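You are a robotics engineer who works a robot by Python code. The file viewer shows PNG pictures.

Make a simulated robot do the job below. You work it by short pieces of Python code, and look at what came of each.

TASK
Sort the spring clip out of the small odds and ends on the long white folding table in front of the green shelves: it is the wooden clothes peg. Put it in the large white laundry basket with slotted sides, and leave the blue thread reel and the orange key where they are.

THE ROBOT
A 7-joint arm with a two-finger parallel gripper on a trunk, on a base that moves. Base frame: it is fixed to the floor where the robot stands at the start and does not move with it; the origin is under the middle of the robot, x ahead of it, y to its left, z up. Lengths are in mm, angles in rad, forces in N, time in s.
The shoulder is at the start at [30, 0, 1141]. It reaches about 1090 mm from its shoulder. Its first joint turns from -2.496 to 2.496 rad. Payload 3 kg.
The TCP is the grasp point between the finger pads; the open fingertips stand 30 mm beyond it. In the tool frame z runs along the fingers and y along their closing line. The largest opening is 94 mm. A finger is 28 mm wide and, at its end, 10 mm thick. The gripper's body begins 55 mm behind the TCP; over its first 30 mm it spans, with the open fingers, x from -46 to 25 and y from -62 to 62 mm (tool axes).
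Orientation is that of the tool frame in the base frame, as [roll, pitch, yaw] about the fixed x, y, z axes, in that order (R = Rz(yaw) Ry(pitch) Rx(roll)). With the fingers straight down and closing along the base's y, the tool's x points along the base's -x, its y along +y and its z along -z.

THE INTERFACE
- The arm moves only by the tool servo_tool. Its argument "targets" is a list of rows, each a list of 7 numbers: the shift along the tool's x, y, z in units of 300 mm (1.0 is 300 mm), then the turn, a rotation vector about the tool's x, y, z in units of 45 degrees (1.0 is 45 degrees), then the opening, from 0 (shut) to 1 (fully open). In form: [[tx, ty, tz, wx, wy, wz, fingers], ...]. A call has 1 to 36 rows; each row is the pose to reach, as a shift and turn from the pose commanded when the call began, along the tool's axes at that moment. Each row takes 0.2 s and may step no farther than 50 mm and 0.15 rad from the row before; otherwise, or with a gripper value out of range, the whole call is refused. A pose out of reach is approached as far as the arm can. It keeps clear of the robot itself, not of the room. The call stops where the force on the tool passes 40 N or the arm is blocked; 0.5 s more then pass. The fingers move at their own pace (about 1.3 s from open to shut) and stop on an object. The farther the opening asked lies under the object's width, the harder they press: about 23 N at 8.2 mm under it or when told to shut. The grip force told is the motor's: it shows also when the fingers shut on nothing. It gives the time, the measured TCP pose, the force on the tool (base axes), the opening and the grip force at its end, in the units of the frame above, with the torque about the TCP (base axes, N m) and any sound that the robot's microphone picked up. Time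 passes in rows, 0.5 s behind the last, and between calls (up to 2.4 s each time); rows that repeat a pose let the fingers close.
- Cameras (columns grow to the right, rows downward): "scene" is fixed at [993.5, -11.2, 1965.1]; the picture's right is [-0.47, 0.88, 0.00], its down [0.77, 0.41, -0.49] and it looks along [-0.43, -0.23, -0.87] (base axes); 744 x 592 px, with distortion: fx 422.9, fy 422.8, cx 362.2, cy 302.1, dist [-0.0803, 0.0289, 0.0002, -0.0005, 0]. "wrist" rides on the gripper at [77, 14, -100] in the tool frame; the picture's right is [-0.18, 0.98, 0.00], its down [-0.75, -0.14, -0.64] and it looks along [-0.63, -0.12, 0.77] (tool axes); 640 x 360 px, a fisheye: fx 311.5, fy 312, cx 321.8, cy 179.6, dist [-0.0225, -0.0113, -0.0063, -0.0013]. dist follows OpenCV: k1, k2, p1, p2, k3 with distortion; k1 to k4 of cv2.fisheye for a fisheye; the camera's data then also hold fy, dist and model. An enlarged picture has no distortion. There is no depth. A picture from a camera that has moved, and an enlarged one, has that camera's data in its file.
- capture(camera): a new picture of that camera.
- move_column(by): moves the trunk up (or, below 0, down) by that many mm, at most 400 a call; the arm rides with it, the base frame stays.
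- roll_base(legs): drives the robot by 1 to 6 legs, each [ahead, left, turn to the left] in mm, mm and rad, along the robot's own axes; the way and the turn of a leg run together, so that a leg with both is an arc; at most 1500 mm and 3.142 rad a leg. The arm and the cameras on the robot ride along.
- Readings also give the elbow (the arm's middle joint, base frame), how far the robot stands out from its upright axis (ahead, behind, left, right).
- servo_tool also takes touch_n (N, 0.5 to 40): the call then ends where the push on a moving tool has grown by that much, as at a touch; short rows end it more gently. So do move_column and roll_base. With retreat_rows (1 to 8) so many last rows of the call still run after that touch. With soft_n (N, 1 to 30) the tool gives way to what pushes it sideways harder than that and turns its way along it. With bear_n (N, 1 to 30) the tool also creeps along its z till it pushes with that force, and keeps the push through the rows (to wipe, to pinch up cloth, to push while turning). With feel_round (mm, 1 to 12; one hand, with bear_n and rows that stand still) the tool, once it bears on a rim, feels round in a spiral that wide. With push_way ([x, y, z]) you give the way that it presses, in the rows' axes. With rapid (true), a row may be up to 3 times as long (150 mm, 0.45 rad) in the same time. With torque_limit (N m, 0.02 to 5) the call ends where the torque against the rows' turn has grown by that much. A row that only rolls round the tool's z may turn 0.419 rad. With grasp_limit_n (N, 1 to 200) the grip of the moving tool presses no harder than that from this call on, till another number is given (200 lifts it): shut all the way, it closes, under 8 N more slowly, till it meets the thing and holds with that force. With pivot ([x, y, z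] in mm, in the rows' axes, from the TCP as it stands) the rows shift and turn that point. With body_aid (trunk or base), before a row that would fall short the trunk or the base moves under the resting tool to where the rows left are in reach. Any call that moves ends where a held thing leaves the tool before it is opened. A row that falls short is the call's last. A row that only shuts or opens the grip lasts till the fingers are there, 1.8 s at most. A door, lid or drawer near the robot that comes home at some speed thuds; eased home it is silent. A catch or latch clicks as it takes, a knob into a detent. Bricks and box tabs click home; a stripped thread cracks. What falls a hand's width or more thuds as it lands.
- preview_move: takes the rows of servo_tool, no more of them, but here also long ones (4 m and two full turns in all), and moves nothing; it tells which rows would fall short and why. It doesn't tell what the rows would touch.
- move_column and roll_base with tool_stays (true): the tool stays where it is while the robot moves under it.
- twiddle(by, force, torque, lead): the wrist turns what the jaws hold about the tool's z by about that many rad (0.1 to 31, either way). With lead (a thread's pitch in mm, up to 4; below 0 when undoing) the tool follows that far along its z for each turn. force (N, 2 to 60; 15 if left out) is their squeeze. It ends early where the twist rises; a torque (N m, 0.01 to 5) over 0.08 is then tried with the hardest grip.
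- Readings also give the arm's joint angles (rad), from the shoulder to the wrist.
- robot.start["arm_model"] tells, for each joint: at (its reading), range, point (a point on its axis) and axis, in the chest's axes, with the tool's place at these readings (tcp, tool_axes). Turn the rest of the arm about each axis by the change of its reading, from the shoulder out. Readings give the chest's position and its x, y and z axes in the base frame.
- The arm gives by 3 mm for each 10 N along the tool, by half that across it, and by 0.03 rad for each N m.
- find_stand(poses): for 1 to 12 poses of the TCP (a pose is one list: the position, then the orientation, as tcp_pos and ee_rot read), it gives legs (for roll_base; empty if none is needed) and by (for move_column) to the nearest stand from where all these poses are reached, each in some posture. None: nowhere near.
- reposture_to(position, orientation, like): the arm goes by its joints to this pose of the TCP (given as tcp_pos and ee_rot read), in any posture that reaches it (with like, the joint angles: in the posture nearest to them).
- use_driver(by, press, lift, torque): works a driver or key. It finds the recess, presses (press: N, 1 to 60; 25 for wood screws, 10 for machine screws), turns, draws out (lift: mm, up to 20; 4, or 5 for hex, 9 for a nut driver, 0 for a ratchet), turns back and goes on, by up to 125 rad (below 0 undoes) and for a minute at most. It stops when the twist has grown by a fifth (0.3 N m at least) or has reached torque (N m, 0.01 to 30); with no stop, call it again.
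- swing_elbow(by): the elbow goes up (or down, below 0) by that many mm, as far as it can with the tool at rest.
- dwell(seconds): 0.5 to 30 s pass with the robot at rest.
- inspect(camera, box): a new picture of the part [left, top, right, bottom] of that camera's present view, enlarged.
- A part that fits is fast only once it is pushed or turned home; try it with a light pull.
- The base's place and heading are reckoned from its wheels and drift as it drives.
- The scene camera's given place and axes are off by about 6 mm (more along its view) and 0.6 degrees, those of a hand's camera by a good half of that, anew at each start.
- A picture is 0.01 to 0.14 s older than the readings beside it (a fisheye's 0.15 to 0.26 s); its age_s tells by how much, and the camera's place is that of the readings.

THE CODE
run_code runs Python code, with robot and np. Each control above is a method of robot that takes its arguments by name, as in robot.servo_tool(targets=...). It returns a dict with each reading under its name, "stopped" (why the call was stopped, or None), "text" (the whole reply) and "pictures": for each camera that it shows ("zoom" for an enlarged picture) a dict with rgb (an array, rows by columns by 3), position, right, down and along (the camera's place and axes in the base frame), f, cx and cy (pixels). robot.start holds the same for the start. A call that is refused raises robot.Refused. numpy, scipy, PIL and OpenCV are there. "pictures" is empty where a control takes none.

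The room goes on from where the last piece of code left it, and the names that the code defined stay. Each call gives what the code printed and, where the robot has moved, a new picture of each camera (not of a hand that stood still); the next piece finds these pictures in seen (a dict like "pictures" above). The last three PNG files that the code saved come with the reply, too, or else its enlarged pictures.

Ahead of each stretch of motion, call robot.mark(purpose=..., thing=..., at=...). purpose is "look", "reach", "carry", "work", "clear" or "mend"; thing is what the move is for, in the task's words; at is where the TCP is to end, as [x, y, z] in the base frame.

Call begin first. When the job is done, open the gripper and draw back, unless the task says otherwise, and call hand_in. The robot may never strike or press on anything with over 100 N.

Request:
begin()

```text
The code runs in /workdir/runs/start0.
time: 0.0
tcp_pos: [218.4, -483.8, 1108.3]
ee_rot: [3.139, -0.001, 3.141]
force: [0.5, 0.4, -0.5]
torque: [-0.02, -0.01, 0.01]
width: 94.1
grip_force: 0.1
joint angles: [0.744, 0.197, 0.492, 0.368, -0.932, 0.346, -0.841]
elbow: [97.6, -346.7, 1486.8]
trunk travel left (down, up): [-233.0, 157.0]
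robot x, y, heading: [1.0, -0.9, -0.001]
stands out: [299.0, 300.0, 270.0, 551.0]
chest position: [1.1, -2.5, 1224.4]
chest axes: [[1.0, 0.0, -0.0009], [0.0, 1.0, 0.0026], [0.0009, -0.0026, 1.0]]
at 0 s; pictures: scene, wrist
```

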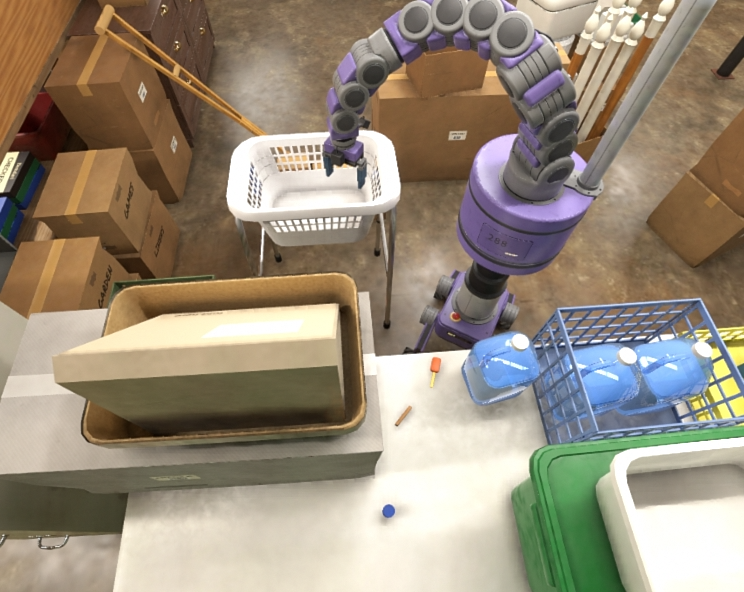

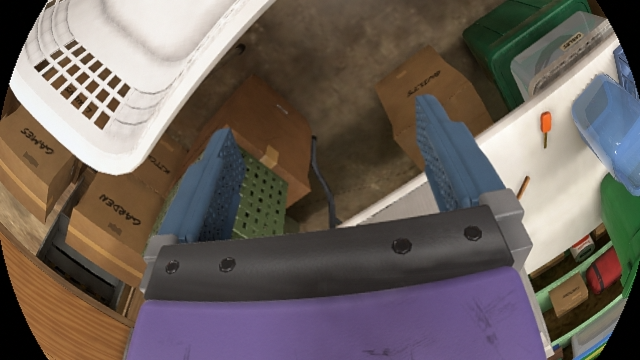

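```python
import numpy as np, cv2
from PIL import Image
s=robot.start
print(s.keys())
print(s['arm_model'])
for k,p in s['pictures'].items():
    print(k,{a:b for a,b in p.items() if a!='rgb'})
r=robot.inspect(camera='scene',box=[350,335,480,440])
print({a:b for a,b in r['pictures']['zoom'].items() if a!='rgb'})
z1=r['pictures']['zoom']
r=robot.inspect(camera='scene',box=[210,100,420,280])
z2=r['pictures']['zoom']
r=robot.inspect(camera='wrist',box=[470,90,610,220])
z3=r['pictures']['zoom']
```

```text
dict_keys(['stopped', 'text', 'time', 'tcp_pos', 'ee_rot', 'force', 'torque', 'width', 'grip_force', 'joint angles', 'elbow', 'trunk travel left (down, up)', 'robot x, y, heading', 'stands out', 'chest position', 'chest axes', 'pictures', 'arm_model'])
{'at': [0.74386, 0.19687, 0.49166, 0.36739, -0.93148, 0.3461, -0.8409], 'range': [[-2.46091, 2.46091], [-0.41888, 0.64577], [-0.62832, 0.62832], [-0.29671, 0.64577], [-2.86234, 2.86234], [-0.68068, 0.68068], [-3.00197, 3.00197]], 'point': [[29.0, 2.9, -84.1], [57.8, -23.2, 130.8], [88.5, -95.0, 237.6], [96.9, -343.8, 263.4], [136.0, -387.7, 229.0], [215.6, -476.9, 81.8], [215.6, -477.1, 21.8]], 'axis': [[0.0009, -0.0026, -1.0], [2.0314, 2.2076, -0.0038], [1.2235, -1.1277, -1.1096], [2.863, 0.3838, 2.7669], [0.5747, -0.6437, -0.5054], [2.2364, 1.9997, -0.004], [0.0009, -0.003, -1.0]], 'slides': [False, False, False, False, False, False, False], 'tcp': [215.7, -477.5, -113.2], 'tool_axes': [[-1.0, 0.0003, -0.0009], [0.0003, 1.0, -0.003], [0.0009, -0.003, -1.0]]}
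scene {'position': array([ 993.5,  -11.2, 1965.1]), 'right': array([-0.468 ,  0.8837,  0.    ]), 'down': array([ 0.7707,  0.4082, -0.4892]), 'along': array([-0.4323, -0.229 , -0.8722]), 'f': 422.9, 'cx': 362.2, 'cy': 302.1, 'fy': 422.8, 'dist': array([-0.0803,  0.0289,  0.0002, -0.0005,  0.    ]), 'model': 'radial', 'age_s': 0.08}
wrist {'position': array([ 141.6, -469.1, 1209.6]), 'right': array([0.185 , 0.9827, 0.0024]), 'down': array([ 0.754 , -0.1436,  0.6409]), 'along': array([ 0.6302, -0.1168, -0.7676]), 'f': 311.5, 'cx': 321.8, 'cy': 179.6, 'fy': 312.0, 'dist': array([-0.0225, -0.0113, -0.0063, -0.0013]), 'model': 'fisheye', 'age_s': 0.201}
{'position': array([ 993.5,  -11.2, 1965.1]), 'right': array([-0.468 ,  0.8837,  0.    ]), 'down': array([ 0.7707,  0.4082, -0.4892]), 'along': array([-0.4323, -0.229 , -0.8722]), 'f': 2333.3, 'cx': 76.1, 'cy': -181.8, 'age_s': 0.08}
at 0 s; pictures: 002_zoom.png, 003_zoom.png, 004_zoom.png
```

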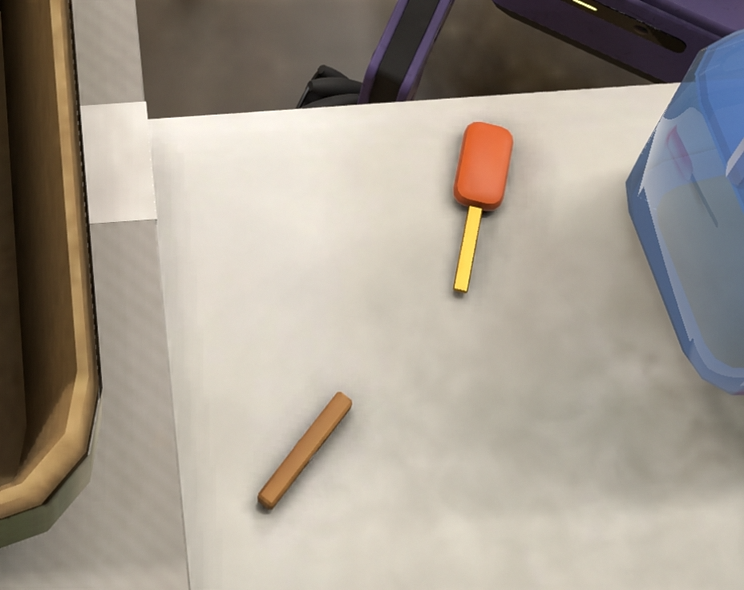

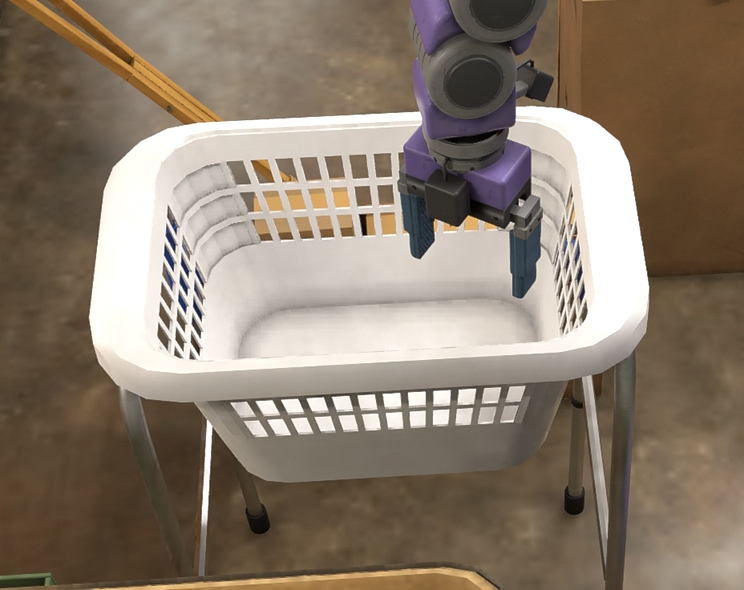

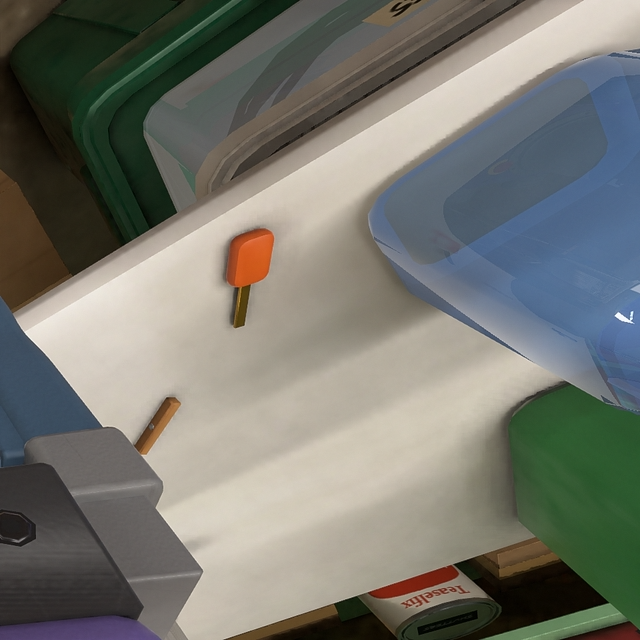

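```python
def ray(p,u,v):
    fy=p.get('fy',p['f'])
    K=np.array([[p['f'],0,p['cx']],[0,fy,p['cy']],[0,0,1.]])
    pt=np.array([[[u,v]]],float)
    if p.get('model')=='fisheye':
        x,y=cv2.fisheye.undistortPoints(pt,K,np.array(p['dist'],float))[0,0]
    elif 'dist' in p:
        x,y=cv2.undistortPoints(pt,K,np.array(p['dist'],float))[0,0]
    else:
        x,y=(u-p['cx'])/p['f'],(v-p['cy'])/fy
    d=x*np.array(p['right'])+y*np.array(p['down'])+np.array(p['along'])
    return np.array(p['position'],float),d/np.linalg.norm(d)
def proj(p,X):
    X=np.array(X,float)-p['position']
    c=np.array([X@p['right'],X@p['down'],X@p['along']])
    fy=p.get('fy',p['f'])
    K=np.array([[p['f'],0,p['cx']],[0,fy,p['cy']],[0,0,1.]])
    if p.get('model')=='fisheye':
        return cv2.fisheye.projectPoints(c.reshape(1,1,3),np.zeros(3),np.zeros(3),K,np.array(p['dist'],float))[0].ravel()
    return cv2.projectPoints(c.reshape(1,1,3),np.zeros(3),np.zeros(3),K,np.array(p.get('dist',np.zeros(5)),float))[0].ravel()
def tri(*rs):
    A=np.zeros((3,3));b=np.zeros(3)
    for o,d in rs:
        M=np.eye(3)-np.outer(d,d);A+=M;b+=M@o
    X=np.linalg.solve(A,b)
    return X.round(1),[round(float(np.linalg.norm(np.cross(X-o,d))),1) for o,d in rs]
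def onz(r,z):
    o,d=r;return (o+d*(z-o[2])/d[2]).round(1)
S0=s['pictures']['scene'];W0=s['pictures']['wrist']
print({a:b for a,b in z3.items() if a!='rgb'})
print('key head',tri(ray(z1,484,163),ray(z3,251,257)))
print('key tip',tri(ray(z1,460,290),ray(z3,239,326)))
print('peg end',tri(ray(z1,344,397),ray(z3,174,400)))
for z in (720,740,760):
    print(z,onz(ray(z1,344,397),z),onz(ray(z1,265,501),z))
Image.fromarray(S0['rgb']).resize((1488,1184),Image.LANCZOS).save('s.png')
Image.fromarray(W0['rgb']).resize((1600,900),Image.LANCZOS).save('w.png')
```

```text
{'position': array([ 141.6, -469.1, 1209.6]), 'right': array([0.185 , 0.9827, 0.0024]), 'down': array([ 0.754 , -0.1436,  0.6409]), 'along': array([ 0.6302, -0.1168, -0.7676]), 'f': 634.4, 'cx': -330.1, 'cy': 406.2, 'age_s': 0.201}
key head (array([470. , -32.4, 723.8]), [3.5, 3.5])
key tip (array([543.5, -15.2, 722.4]), [3.4, 3.4])
peg end (array([626.4, -46.4, 722.3]), [2.8, 2.8])
720 [624.  -44.1 720. ] [693.5 -57.8 720. ]
740 [629.9 -43.6 740. ] [698.3 -57.1 740. ]
760 [635.9 -43.1 760. ] [703.1 -56.3 760. ]
at 0 s; pictures: s.png, w.png
```

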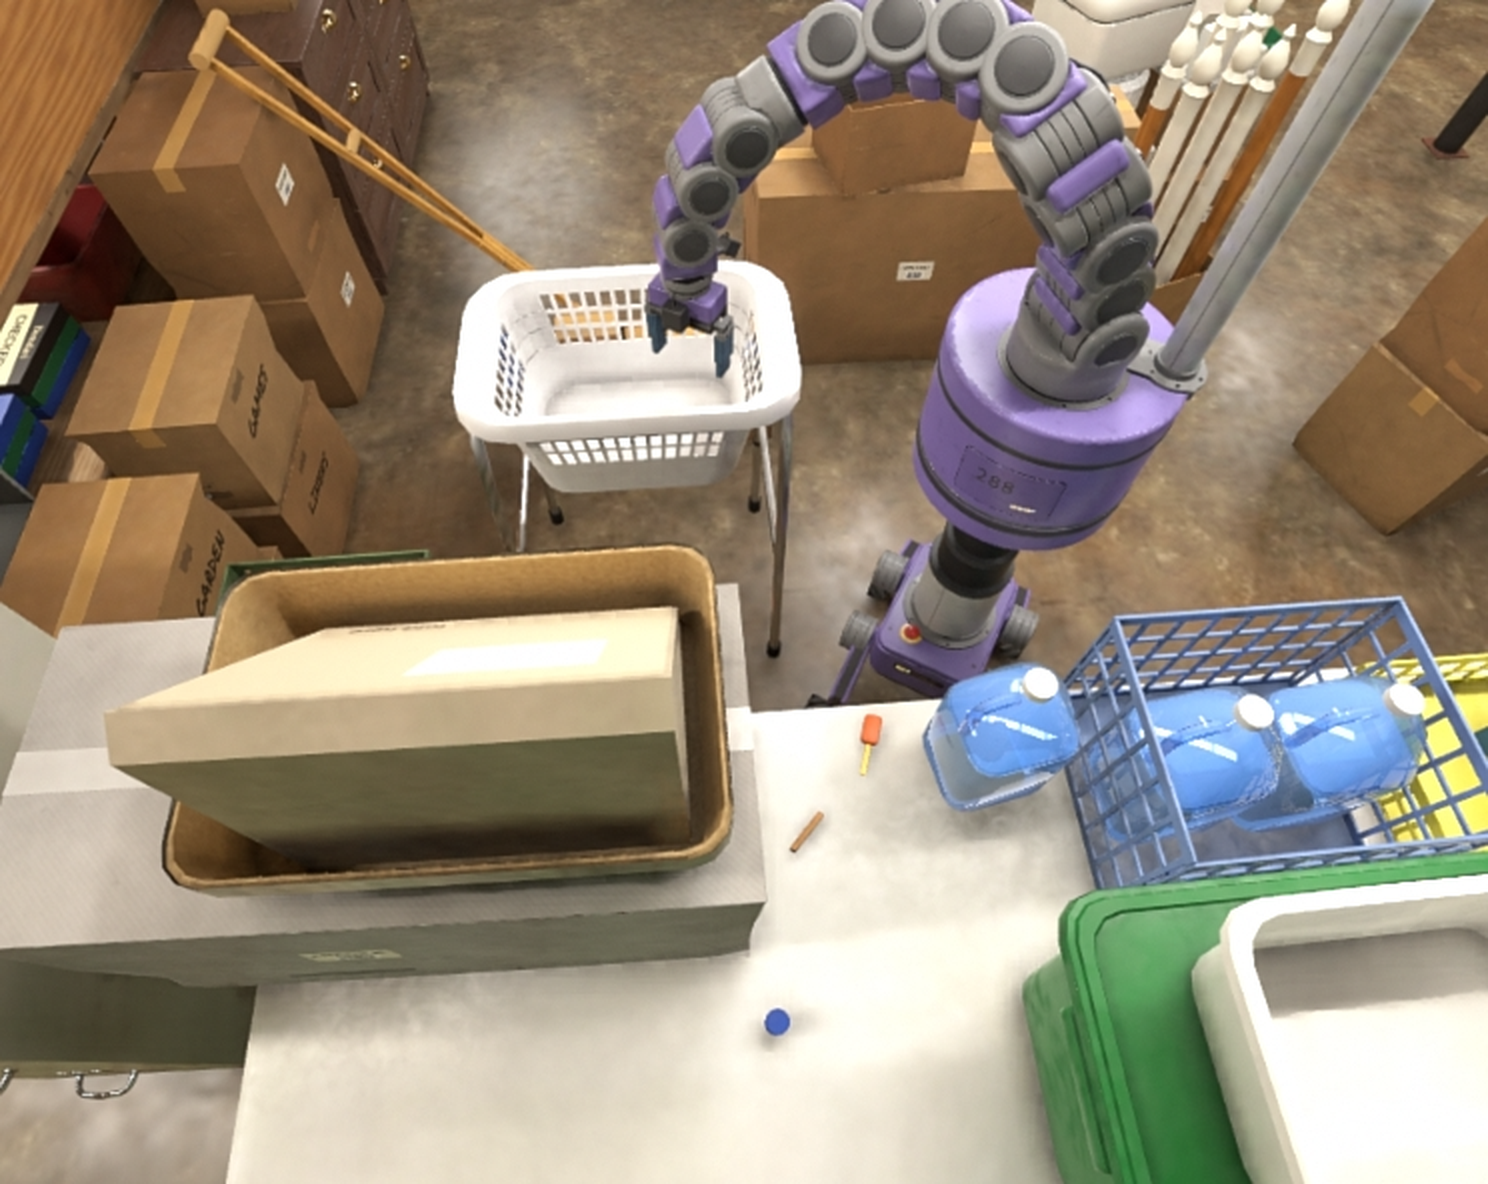

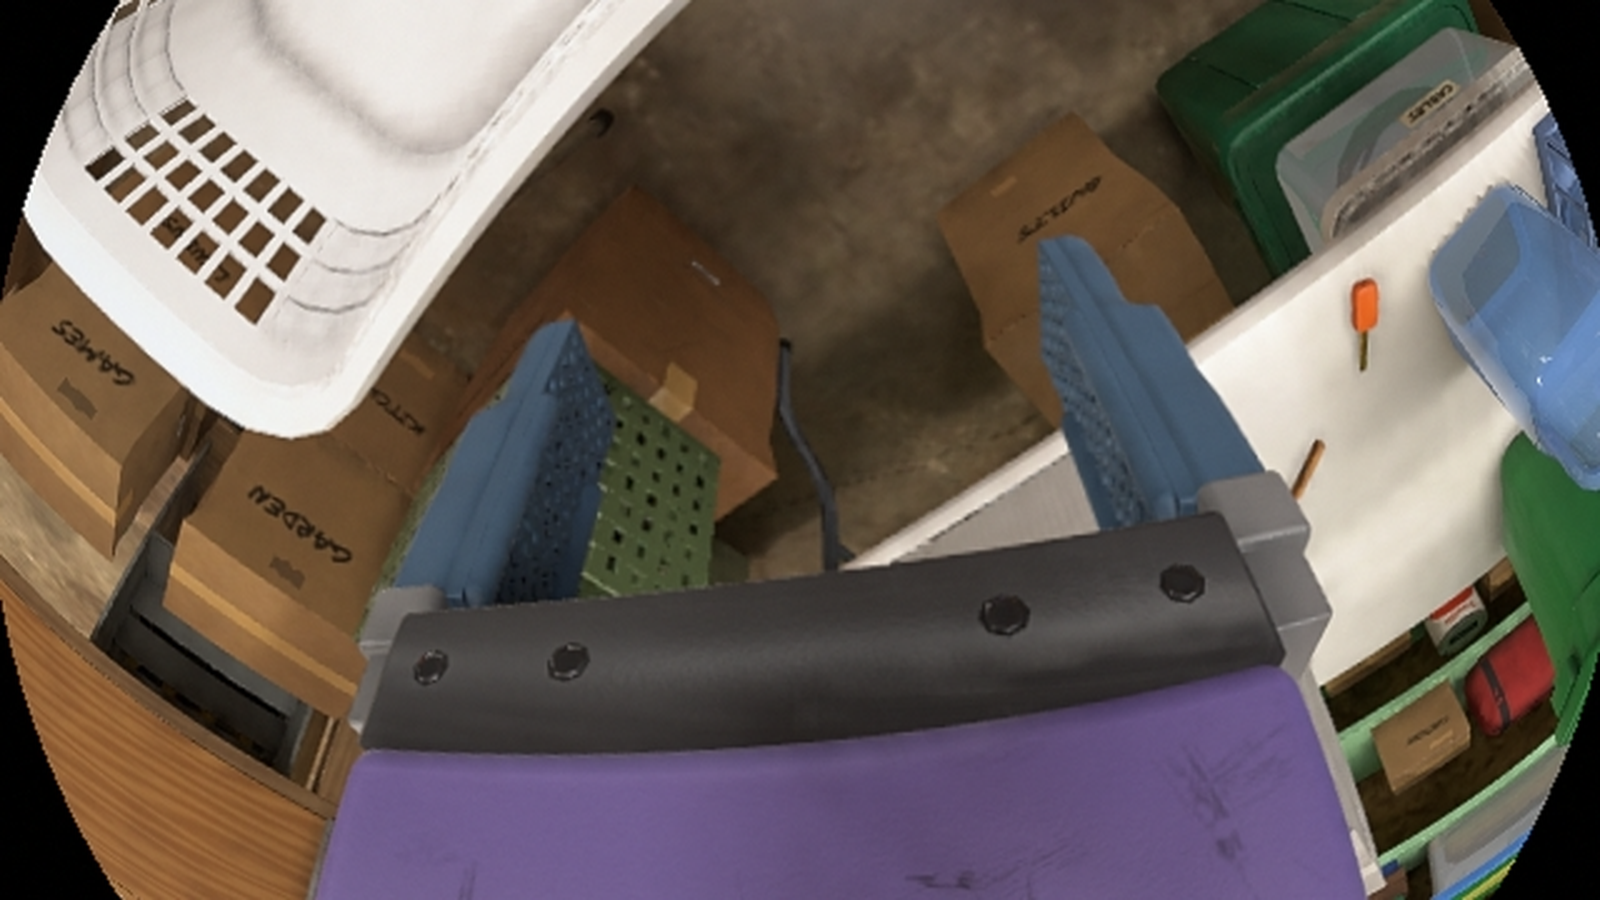

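```python
def rs(u,v): return ray(S0,u/2-.25,v/2-.25)
def rw(u,v): return ray(W0,u/2.5-.3,v/2.5-.3)
b=onz(rs(749,948),714);print('grey bottom corner',b)
print('top',tri(rs(765,903),(b,np.array([0,0,1.]))))
for z in (850,900,950): print(z,onz(rs(765,903),z),onz(rs(737,584),z),onz(rs(62,627),z))
print('table edge',onz(rs(755,712),714),onz(rs(940,699),714),onz(rw(1200,355),714),onz(rw(880,562),714))
print('grey box bottom edge wrist',onz(rw(905,560),714),onz(rw(1065,455),714))
for z in (1000,1050,1100,1150): print('tub',z,[onz(rs(*q),z) for q in [(700,548),(730,850),(170,880),(240,578)]])
for z in (1100,1200,1300,1400): print('box',z,[onz(rs(*q),z) for q in [(676,607),(676,732),(108,715),(325,630)]])
print('jug',onz(rs(960,808),714),onz(rs(925,745),714),[onz(rs(1040,683),z) for z in (950,1000)])
print('feet',[onz(rs(*q),0) for q in [(774,652),(755,508),(557,520)]], onz(rw(600,120),0))
r=robot.inspect(camera='scene',box=[222,125,312,225]);z4=r['pictures']['zoom']
r=robot.inspect(camera='wrist',box=[10,0,200,190]);z5=r['pictures']['zoom']
r=robot.inspect(camera='scene',box=[378,394,430,436]);z6=r['pictures']['zoom']
```

```text
grey bottom corner [843.2 -52.7 714. ]
top (array([ 842.4,  -49.3, 1083.2]), [3.5, 3.5])
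850 [801.5 -55.1 850. ] [ 400.  -304.6  850. ] [  956.5 -1193.4   850. ]
900 [810.1 -53.2 900. ] [ 426.6 -291.5  900. ] [  958.2 -1140.4   900. ]
950 [818.7 -51.2 950. ] [ 453.2 -278.3  950. ] [  959.8 -1087.4   950. ]
table edge [ 523.4 -206.2  714. ] [365.2  46.8 714. ] [ 509.3 -204.   714. ] [ 698.7 -500.2  714. ]
grey box bottom edge wrist [ 700.8 -476.3  714. ] [ 596.6 -323.7  714. ]
tub 1000 [array([ 452.9, -335.9, 1000. ]), array([ 793.7, -110.5, 1000. ]), array([1129.5, -655.3, 1000. ]), array([ 787.8, -868.9, 1000. ])]
tub 1050 [array([ 480.9, -319.1, 1050. ]), array([ 804.1, -105.3, 1050. ]), array([1122.5, -621.9, 1050. ]), array([ 798.4, -824.4, 1050. ])]
tub 1100 [array([ 508.9, -302.3, 1100. ]), array([ 814.4, -100.2, 1100. ]), array([1115.4, -588.5, 1100. ]), array([ 809.1, -780. , 1100. ])]
tub 1150 [array([ 536.9, -285.4, 1150. ]), array([ 824.8,  -95. , 1150. ]), array([1108.4, -555.2, 1150. ]), array([ 819.8, -735.6, 1150. ])]
box 1100 [array([ 594.2, -287.5, 1100. ]), array([ 729.3, -211.1, 1100. ]), array([1017.6, -787.9, 1100. ]), array([ 814.1, -636.7, 1100. ])]
box 1200 [array([ 640.4, -255.6, 1200. ]), array([ 759.8, -188. , 1200. ]), array([1014.8, -698.1, 1200. ]), array([ 834.8, -564.4, 1200. ])]
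box 1300 [array([ 686.6, -223.6, 1300. ]), array([ 790.3, -164.9, 1300. ]), array([1012. , -608.4, 1300. ]), array([ 855.6, -492.1, 1300. ])]
box 1400 [array([ 732.7, -191.7, 1400. ]), array([ 820.9, -141.8, 1400. ]), array([1009.2, -518.6, 1400. ]), array([ 876.3, -419.8, 1400. ])]
jug [518.2 138.5 714. ] [449.1  54.  714. ] [array([400.2, 146.3, 950. ]), array([ 429.4,  138.6, 1000. ])]
feet [array([  84. , -349.4,    0. ]), array([-300. , -599.3,    0. ]), array([   -1.1, -1076.4,     0. ])] [ 397.7 -849.1    0. ]
at 0 s; pictures: 005_zoom.png, 006_zoom.png, 007_zoom.png
```

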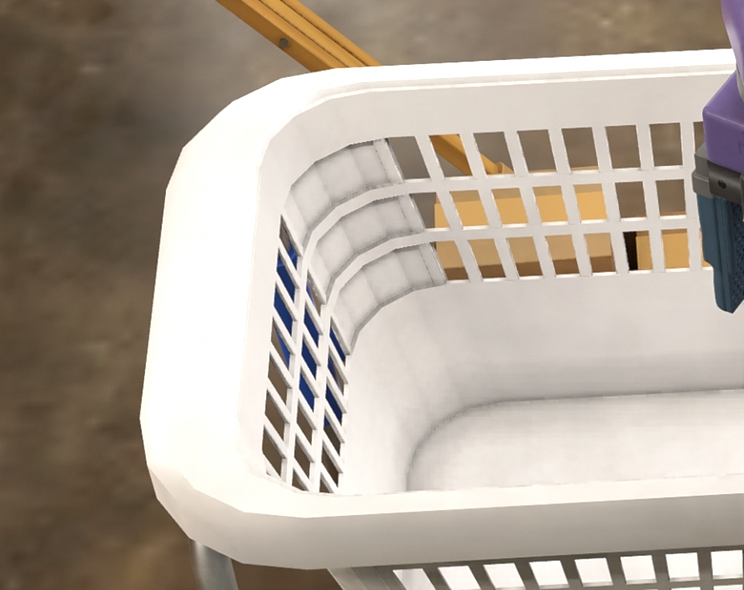

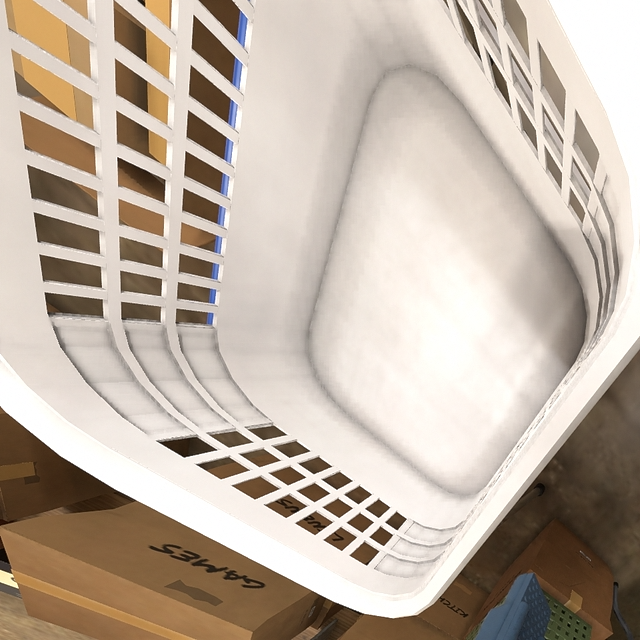

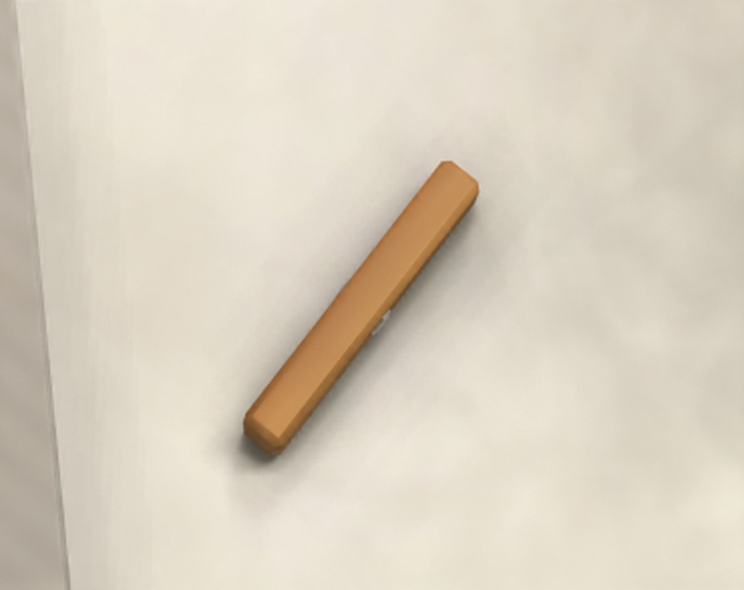

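```python
print('slot far top',tri(ray(z4,388,138),ray(z5,48,315)))
print('slot far bot',tri(ray(z4,447,282),ray(z5,216,328)))
print('slot end top',tri(ray(z4,281,215),ray(z5,157,441)))
print('slot end bot',tri(ray(z4,347,355),ray(z5,274,424)))
print('floor corner',tri(ray(z4,432,427),ray(z5,316,375)))
m=np.array([0.848,0.530,0]);n=np.array([-0.530,0.848,0])
def mn(X): return np.array([X@m,X@n,X[2]]).round(0)
for z in (860,900,940,980):
    print(z,'scene rim',[mn(onz(ray(z2,*q),z)) for q in [(350,117),(350,358),(97,270),(640,260)]],'wrist',[mn(onz(rw(*q),z)) for q in [(540,170),(130,345)]])
for z in (600,640,680,720):
    print(z,'scene floor',[mn(onz(ray(z2,*q),z)) for q in [(390,303),(240,350),(538,335)]],'wrist',[mn(onz(ray(z5,*q),z)) for q in [(345,190),(390,450),(500,160),(560,400)]])
r=robot.inspect(camera='scene',box=[300,70,400,195]);z7=r['pictures']['zoom']
r=robot.inspect(camera='scene',box=[290,260,420,500]);z8=r['pictures']['zoom']
```

```text
slot far top (array([  11.1, -933.7,  857.9]), [1.4, 1.4])
slot far bot (array([  12.9, -908.9,  746. ]), [0.4, 0.4])
slot end top (array([  98.9, -959.4,  852.1]), [1.1, 1.1])
slot end bot (array([  99.5, -935.3,  740.2]), [0.6, 0.6])
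floor corner (array([  50.3, -921.5,  631.8]), [0.4, 0.4])
860 scene rim [array([-554., -652.,  860.]), array([-168., -655.,  860.]), array([-318., -938.,  860.]), array([-290., -327.,  860.])] wrist [array([-130., -645.,  860.]), array([-320., -963.,  860.])]
900 scene rim [array([-503., -648.,  900.]), array([-132., -651.,  900.]), array([-277., -923.,  900.]), array([-249., -334.,  900.])] wrist [array([-130., -625.,  900.]), array([-298., -907.,  900.])]
940 scene rim [array([-453., -644.,  940.]), array([ -95., -646.,  940.]), array([-235., -909.,  940.]), array([-209., -342.,  940.])] wrist [array([-129., -606.,  940.]), array([-276., -851.,  940.])]
980 scene rim [array([-403., -639.,  980.]), array([ -59., -642.,  980.]), array([-193., -894.,  980.]), array([-168., -350.,  980.])] wrist [array([-129., -586.,  980.]), array([-254., -795.,  980.])]
600 scene floor [array([-499., -628.,  600.]), array([-429., -829.,  600.]), array([-427., -430.,  600.])] wrist [array([-487., -600.,  600.]), array([-343., -850.,  600.]), array([-371., -443.,  600.]), array([-180., -566.,  600.])]
640 scene floor [array([-460., -625.,  640.]), array([-392., -821.,  640.]), array([-390., -433.,  640.])] wrist [array([-464., -592.,  640.]), array([-329., -825.,  640.]), array([-355., -445.,  640.]), array([-176., -560.,  640.])]
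680 scene floor [array([-421., -622.,  680.]), array([-355., -812.,  680.]), array([-353., -436.,  680.])] wrist [array([-440., -583.,  680.]), array([-315., -801.,  680.]), array([-339., -447.,  680.]), array([-173., -554.,  680.])]
720 scene floor [array([-382., -620.,  720.]), array([-318., -804.,  720.]), array([-316., -440.,  720.])] wrist [array([-417., -575.,  720.]), array([-301., -776.,  720.]), array([-323., -449.,  720.]), array([-170., -548.,  720.])]
at 0 s; pictures: 008_zoom.png, 009_zoom.png
```

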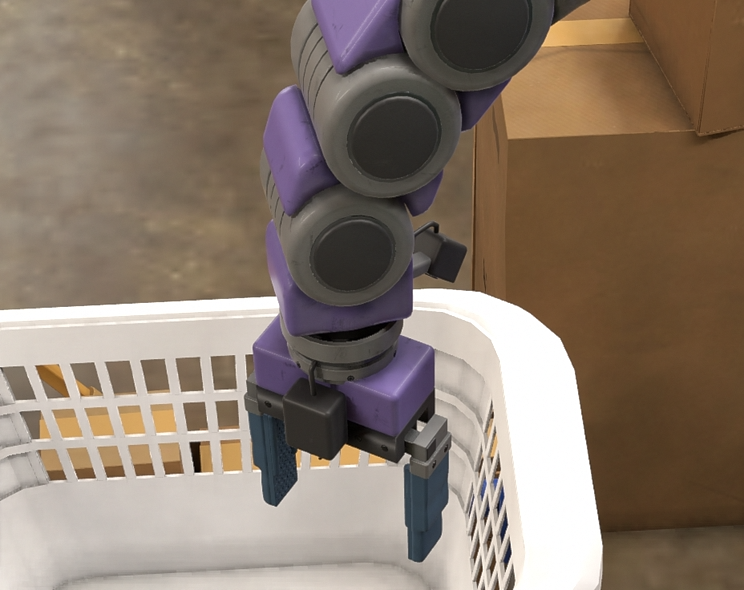

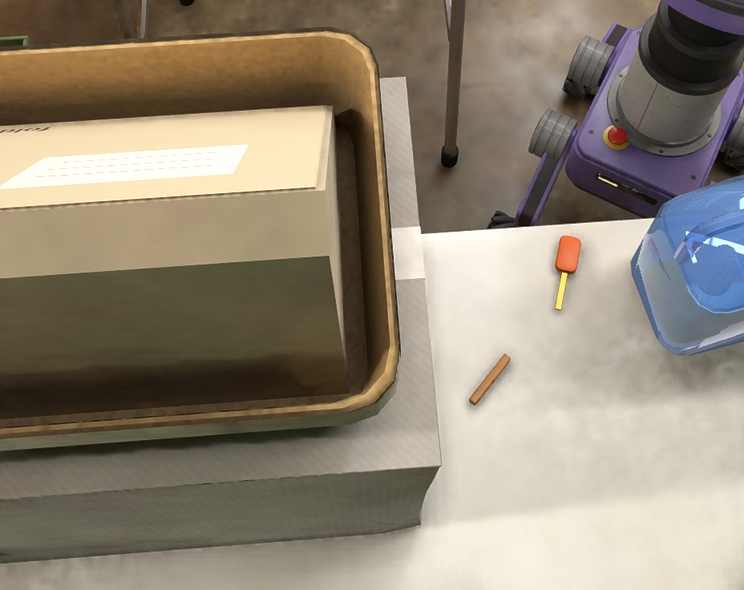

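```python
from scipy.spatial.transform import Rotation as Rot, Slerp
from math import comb
def Rof(r): return Rot.from_euler('xyz',r['ee_rot']).as_matrix()
def Rtool(yaw_deg,tilt_deg=0):
    a=np.radians(yaw_deg);t=np.radians(tilt_deg)
    d=np.array([np.cos(a),np.sin(a),0]);y=np.array([-np.sin(a),np.cos(a),0])
    z=d*np.sin(t)+np.array([0,0,-np.cos(t)])
    return np.column_stack([np.cross(y,z),y,z])
def bez(C,N=400):
    C=np.array(C,float);k=len(C)-1;t=np.linspace(0,1,N)[:,None]
    return sum(comb(k,i)*t**i*(1-t)**(k-i)*C[i] for i in range(k+1))
def prof(nr,ra=0.2,rb=0.3):
    t=np.linspace(0,1,1001);v=np.minimum(1,np.minimum((t+0.02)/ra,(1.02-t)/rb));c=np.cumsum(v);c=(c-c[0])/(c[-1]-c[0])
    return np.interp(np.arange(1,nr+1)/nr,t,c)
def sample(P,ss):
    L=np.r_[0,np.cumsum(np.linalg.norm(np.diff(P,axis=0),axis=1))]
    return np.column_stack([np.interp(ss*L[-1],L,P[:,i]) for i in range(3)])
def mkrows(p0,R0,ps,Rs,gs):
    return [[*map(float,R0.T@(p-p0)/300),*map(float,Rot.from_matrix(R0.T@R).as_rotvec()/(np.pi/4)),float(g)] for p,R,g in zip(ps,Rs,gs)]
def slerp(Ra,Rb,ss): return Slerp([0,1],Rot.from_matrix([Ra,Rb]))(np.clip(ss,0,1)).as_matrix()
def stackdist(p):
    a=max(0,343-p@m);b=max(0,p@n+484);return np.hypot(a,b)
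p0=np.array(s['tcp_pos']);R0=Rof(s)
Rg=Rtool(-11.2,10)
tip=np.array([659,-52,716.]);pg=tip-30*Rg[:,2];ppre=pg-90*Rg[:,2]
P=bez([p0,[300,-200,1108],ppre-190*Rg[:,2]+[-50,30,0],ppre])
ss=prof(22);ps=sample(P,ss);Rs=slerp(R0,Rg,ss/0.8);gs=1+(0.42-1)*np.clip(ss/0.7,0,1)
rows=mkrows(p0,R0,ps,Rs,gs)
for a,b in zip(np.vstack([p0,ps]),ps): print(b.round(),round(np.linalg.norm(b-a)),round(stackdist(b)),round(np.hypot(b[0]-440,b[1]-135)))
print(robot.preview_move(targets=rows)['text'])
eul=lambda R:list(map(float,Rot.from_matrix(R).as_euler('xyz')))
print(robot.find_stand(poses=[[*map(float,pg),*eul(Rg)],[62,-698,665,*eul(Rtool(-60,10))],[62,-698,1000,*eul(Rtool(-60,10))]])['text'])
```

```text
[ 221. -475. 1108.] 9 407 648
[ 227. -457. 1108.] 19 393 629
[ 236. -430. 1107.] 28 371 601
[ 251. -395. 1105.] 38 340 563
[ 269. -357. 1102.] 42 307 521
[ 289. -320. 1097.] 42 274 479
[ 311. -284. 1090.] 42 243 438
[ 335. -250. 1082.] 42 213 399
[ 361. -217. 1073.] 42 187 361
[ 388. -187. 1061.] 42 165 326
[ 416. -158. 1048.] 42 150 294
[ 445. -131. 1032.] 42 142 266
[ 475. -107. 1014.] 42 142 244
[505. -86. 993.] 42 144 230
[535. -68. 969.] 42 143 224
[564. -55. 941.] 42 139 227
[589. -47. 914.] 38 132 235
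[608. -44. 888.] 32 125 245
[622. -44. 867.] 25 117 255
[631. -45. 851.] 19 111 262
[636. -47. 840.] 12 107 268
[639. -48. 834.] 6 105 270
every row is in reach
legs: []
by: -100.0
at 0 s; pictures: scene, wrist
```

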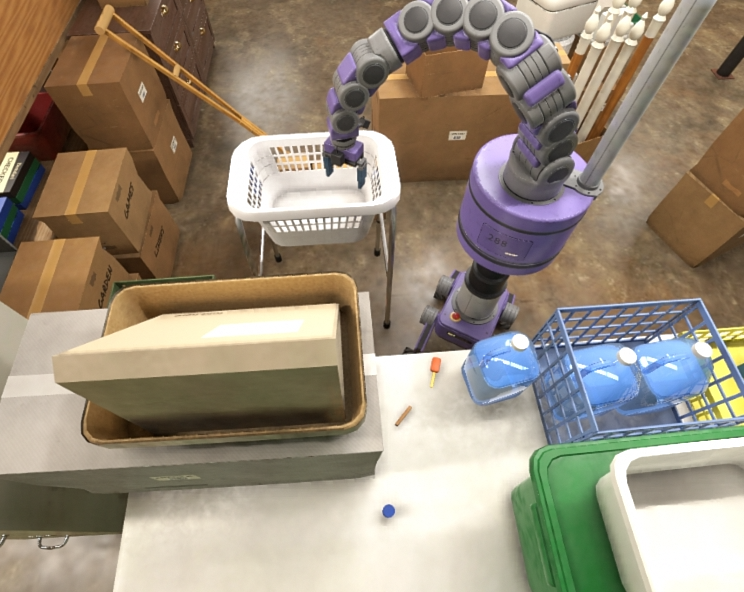

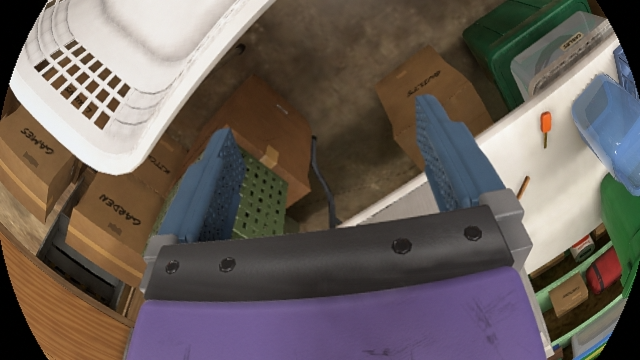

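```python
rows2=rows+mkrows(p0,R0,[pg-45*Rg[:,2],pg,pg+8*Rg[:,2]],[Rg]*3,[.42]*3)
print(robot.preview_move(targets=rows2)['text'])
print(robot.find_stand(poses=[[*map(float,pg),*eul(Rg)]])['text'])
for nn in (-625,-580):
  for yaw,t in [(-60,10),(-85,10),(-85,20),(-70,20),(-85,0)]:
    q=-317*m+nn*n+[0,0,668]
    print(nn,yaw,t,q.round(),robot.find_stand(poses=[[*map(float,q),*eul(Rtool(yaw,t))]])['text'].replace('\n',' '))
```

```text
every row is in reach
legs: []
by: 0.0
-625 -60 10 [  62. -698.  668.] legs: [] by: -100.0
-625 -85 10 [  62. -698.  668.] legs: [] by: -100.0
-625 -85 20 [  62. -698.  668.] legs: [] by: -100.0
-625 -70 20 [  62. -698.  668.] legs: [] by: -100.0
-625 -85 0 [  62. -698.  668.] legs: [] by: -200.0
-580 -60 10 [  39. -660.  668.] legs: [] by: -100.0
-580 -85 10 [  39. -660.  668.] legs: [] by: -100.0
-580 -85 20 [  39. -660.  668.] legs: [] by: -100.0
-580 -70 20 [  39. -660.  668.] legs: [] by: -100.0
-580 -85 0 [  39. -660.  668.] legs: [] by: -100.0
at 0 s; pictures: scene, wrist
```

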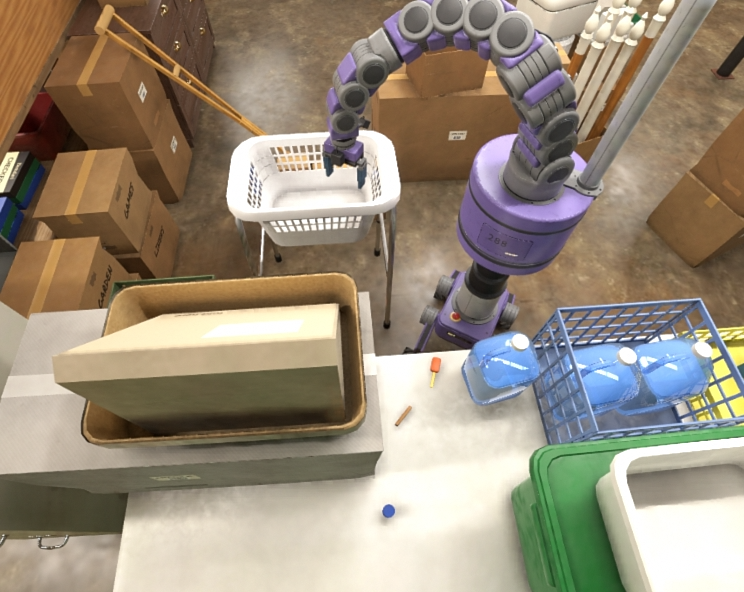

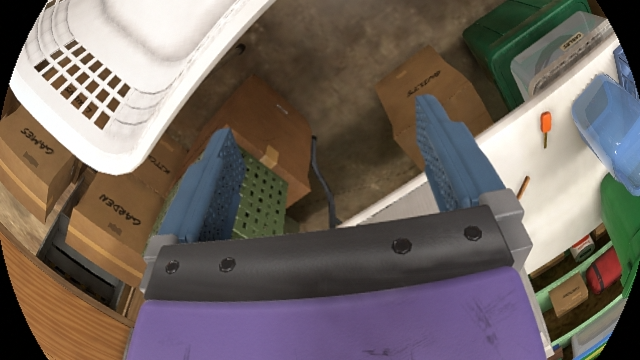

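```python
robot.mark(purpose='reach',thing='wooden clothes peg',at=list(map(float,pg)))
r=robot.servo_tool(targets=rows)
print(r['text'])
r1=r
W1=robot.capture(camera='wrist')['pictures']['wrist']
uv=proj(W1,[659,-52,720]);print(uv)
z9=robot.inspect(camera='wrist',box=[int(uv[0]-70),int(max(0,uv[1]-70)),int(uv[0]+70),int(max(0,uv[1]-70)+140)])['pictures']['zoom']
```

```text
time: 5.5
tcp_pos: [636.6, -46.5, 836.1]
ee_rot: [-3.138, 0.174, 2.949]
force: [-0.1, 0.4, -0.2]
torque: [-0.01, 0.0, 0.05]
width: 39.9
grip_force: 0.1
joint angles: [-0.152, 0.473, 0.183, 0.298, -0.152, 0.115, 0.119]
elbow: [491.1, -25.5, 1270.2]
joints allow a turn about the tool's z of: [3.316, -3.491]
trunk travel left (down, up): [-233.0, 157.0]
robot x, y, heading: [1.0, -0.9, -0.001]
stands out: [675.0, 298.0, 270.0, 267.0]
chest position: [3.9, -0.8, 1224.5]
chest axes: [[1.0, 0.0, -0.0031], [0.0, 1.0, -0.0004], [0.0031, 0.0004, 1.0]]
[319.08013784  72.32091042]
at 6 s; pictures: scene, wrist, 028_zoom.png
```

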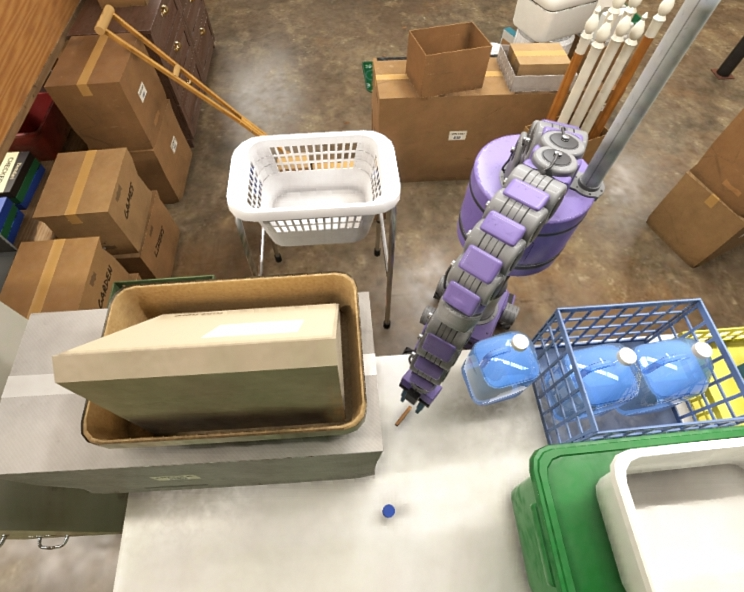

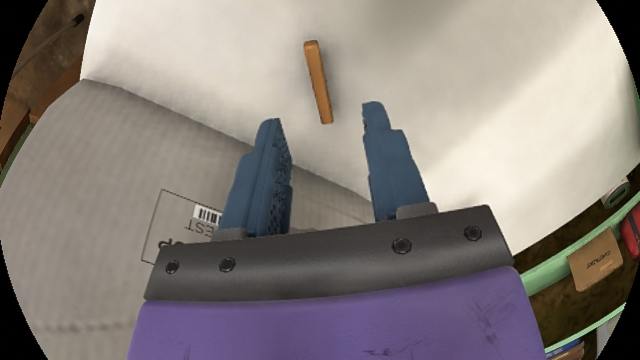

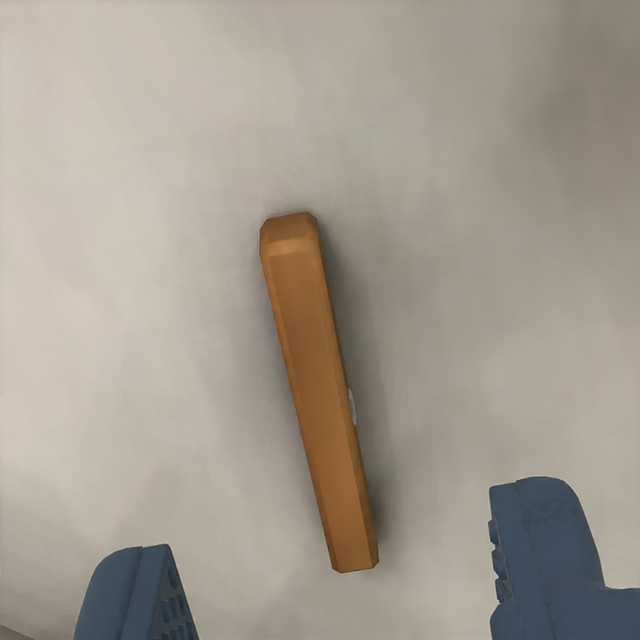

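```python
a9=ray(z9,292,246);b9=ray(z9,356,569)
print('near end: 3',tri(a9,ray(z6,460,174),ray(z3,174,400)),'w-w',tri(a9,ray(z3,174,400)),'w-s',tri(a9,ray(z6,460,174)))
print('far end',tri(b9,ray(z6,263,429)))
for z in (712,718,722,728):
    A=onz(a9,z);B=onz(b9,z);print(z,A,B,(A+B)/2,np.linalg.norm(A-B),np.degrees(np.arctan2(*(B-A)[[1,0]])),'w',np.linalg.norm(onz(ray(z9,292,410),z)-onz(ray(z9,348,400),z)),'scene len',np.linalg.norm(onz(ray(z6,460,174),z)-onz(ray(z6,263,429),z)))
print('box bottom',[mn(onz(ray(W1,*q),712)) for q in [(84,79),(240,138),(360,195)]])
print('table edge',[mn(onz(ray(W1,*q),712)) for q in [(82,60),(93,3)]])
R1=Rof(r1);p1=np.array(r1['tcp_pos'])
for q in ([0,20,30],[10,20,30],[0,-20,30],[10,-20,30],[14,20,30]):
    print(q,proj(z9,p1+R1@np.array(q)))
z10=robot.inspect(camera='wrist',box=[200,70,450,260])['pictures']['zoom']
z11=robot.inspect(camera='scene',box=[360,350,470,440])['pictures']['zoom']
```

```text
near end: 3 (array([629.3, -46.7, 725.2]), [5.4, 4.6, 4.1]) w-w (array([634.1, -47.2, 719.9]), [3.4, 3.4]) w-s (array([629.4, -44.5, 738.8]), [1.1, 1.1])
far end (array([696.2, -58.7, 735.5]), [1.3, 1.3])
712 [641.  -50.3 712. ] [714.6 -65.9 712. ] [677.8 -58.1 712. ] 75.23509819226665 -11.967102376584968 w 11.414026458704225 scene len 70.62188046207768
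718 [638.3 -49.2 718. ] [709.9 -64.4 718. ] [674.1 -56.8 718. ] 73.19562828475485 -11.985414119079733 w 11.119802156513405 scene len 70.22997935354954
722 [636.6 -48.5 722. ] [706.7 -63.4 722. ] [671.65 -55.95 722.  ] 71.66603100493289 -11.99983188838165 w 10.825894882179474 scene len 70.1320183653657
728 [633.9 -47.5 728. ] [702.  -61.9 728. ] [667.95 -54.7  728.  ] 69.60581872228789 -11.939531082430475 w 10.511898020814321 scene len 69.7200831898529
box bottom [array([ 348., -506.,  712.]), array([ 514., -493.,  712.]), array([ 663., -496.,  712.])]
table edge [array([ 342., -486.,  712.]), array([ 339., -428.,  712.])]
[0, 20, 30] [477.48588291 566.00588012]
[10, 20, 30] [468.39475426 493.67748775]
[0, -20, 30] [169.32086662 617.53848378]
[10, -20, 30] [147.23304089 549.74699127]
[14, 20, 30] [464.5274124  462.90918267]
at 6 s; pictures: 030_zoom.png, 031_zoom.png
```

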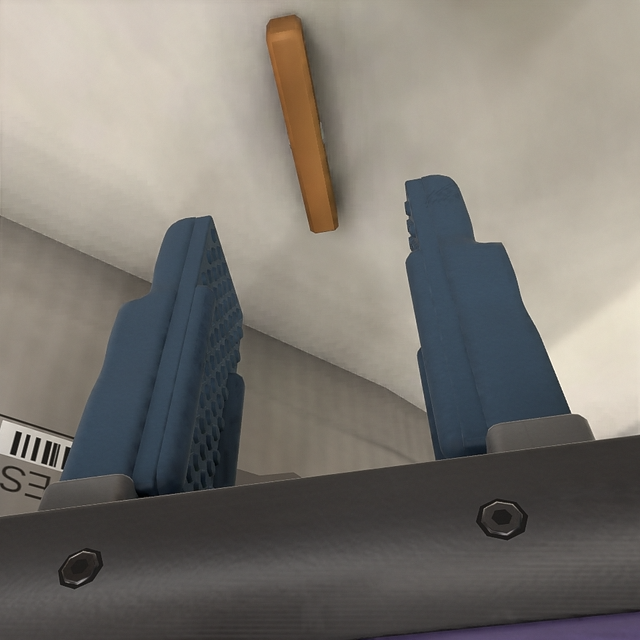

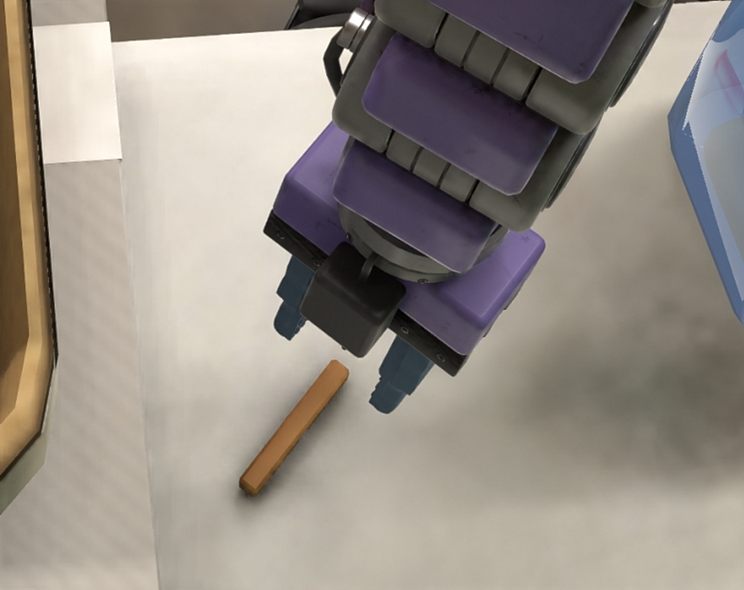

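```python
from scipy.optimize import least_squares
poses={0:(p0,R0),1:(p1,R1)}
# obs: (picture, camkey, name, u, v)
obs=[(z1,'s','kh',484,163),(z3,0,'kh',251,257),(z1,'s','kt',460,290),(z3,0,'kt',239,326),
(z6,'s','A',460,174),(z3,0,'A',174,400),(z9,1,'A',292,246),(z6,'s','B',263,429),(z9,1,'B',356,569),
(z4,'s','b1',388,138),(z5,0,'b1',48,315),(z4,'s','b2',447,282),(z5,0,'b2',216,328),(z4,'s','b3',281,215),(z5,0,'b3',157,441),(z4,'s','b4',347,355),(z5,0,'b4',274,424)]
fobs=[(z9,1,1,(1,1),490,487),(z9,1,1,(1,-1),168,544),(z11,'s',1,(-1,1),370,404),(z11,'s',1,(-1,-1),291,340)]
def corr(p,key,x):
    q=dict(p)
    if key=='s': dt=x[0:3];dR=Rot.from_rotvec(x[3:6]).as_matrix()
    else:
        R=poses[key][1];dt=R@x[6:9];dR=Rot.from_rotvec(R@x[9:12]).as_matrix()
    q['position']=p['position']+dt
    for a in('right','down','along'):q[a]=dR@p[a]
    return q
def BA():
    names=sorted({o[2] for o in obs})
    X0=np.concatenate([tri(*[ray(o[0],o[3],o[4]) for o in obs if o[2]==nm])[0] for nm in names])
    def res(x):
        out=[x[0:3]/5,x[3:6]/0.007,x[6:9]/2.5,x[9:12]/0.004,[(x[12]-10)/2]]
        for p,k,nm,u,v in obs:
            X=x[13+3*names.index(nm):][:3];o,d=ray(corr(p,k,x),u,v);D=np.linalg.norm(X-o)
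            out.append(np.cross(X-o,d)/(0.5+D*0.0008+(1.5 if nm[0]=='b' else 0)))
        for p,k,pk,(sx,sy),u,v in fobs:
            X=poses[pk][0]+poses[pk][1]@np.array([sx*x[12],sy*20,30]);o,d=ray(corr(p,k,x),u,v)
            out.append(np.cross(X-o,d)/(1.0 if k=='s' else .6))
        return np.concatenate(out)
    sol=least_squares(res,np.r_[np.zeros(12),10,X0],x_scale=np.r_[[1]*3,[.001]*3,[1]*3,[.001]*3,np.ones(1+len(X0))])
    sd=np.sqrt(np.diag(np.linalg.inv(sol.jac.T@sol.jac)))
    print(sol.cost,sol.x[:13].round(4))
    out={}
    for i,nm in enumerate(names): out[nm]=sol.x[13+3*i:][:3];print(nm,out[nm].round(1),sd[13+3*i:][:3].round(1))
    return sol.x,out
xc,pts=BA()
```

```text
11.551182393763765 [-3.06640e+00 -3.38320e+00 -2.82320e+00 -1.40000e-03 -2.40000e-03
  2.30000e-03  5.28040e+00 -2.81920e+00 -2.24850e+00 -4.10000e-03
 -5.20000e-03  2.90000e-03  1.36737e+01]
A [629.2 -49.1 727.6] [1.  0.8 3.2]
B [696.3 -63.1 730.9] [1.4 1.  3.1]
b1 [   2.1 -951.1  843.5] [ 6.1 14.5 12.1]
b2 [   3.9 -926.3  728. ] [ 6.4 13.8 14.9]
b3 [  93.3 -974.5  840.6] [ 3.9 12.2  9.9]
b4 [  94.1 -950.   725.9] [ 4.2 11.8 12.2]
kh [471.1 -36.2 728.1] [1.4 1.7 3.3]
kt [544.6 -19.  727.3] [1.4 1.5 3.4]
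at 6 s; pictures: none, as the robot has not moved
```

```python
Rg=Rtool(-11.9,7)
tip=np.array([663,-56,722.]);pg=tip-30*Rg[:,2];pn=pg-14*Rg[:,2]
ss=prof(5,.3,.5);ps=p1+ss[:,None]*(pn-p1);Rs=slerp(R1,Rg,ss)
rows=mkrows(p1,R1,ps,Rs,[.42]*5)
t=robot.preview_move(targets=rows+mkrows(p1,R1,[pg+12*Rg[:,2]],[Rg],[.42]))['text'];print(t)
if 'every row' in t:
    robot.mark(purpose='reach',thing='wooden clothes peg',at=list(map(float,pg)))
    r2=robot.servo_tool(targets=rows);print(r2['text'],pn)
    z12=robot.inspect(camera='wrist',box=[230,60,420,250])['pictures']['zoom']
```

```text
every row is in reach
time: 6.9
tcp_pos: [660.0, -54.2, 764.7]
ee_rot: [-3.141, 0.122, 2.933]
force: [0.6, 0.7, 0.6]
torque: [0.01, -0.03, 0.01]
width: 39.9
grip_force: 0.1
joint angles: [-0.098, 0.565, 0.124, 0.194, 0.049, 0.182, 0.019]
elbow: [504.5, -26.1, 1189.2]
joints allow a turn about the tool's z of: [3.142, -3.491]
trunk travel left (down, up): [-233.0, 157.0]
robot x, y, heading: [1.0, -0.9, -0.001]
stands out: [701.0, 298.0, 270.0, 267.0]
chest position: [4.2, -0.9, 1224.5]
chest axes: [[1.0, 0.0001, -0.0033], [-0.0001, 1.0, -0.0003], [0.0033, 0.0003, 1.0]] [657.75298911 -54.89428138 765.67203067]
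at 7 s; pictures: scene, wrist, 034_zoom.png
```

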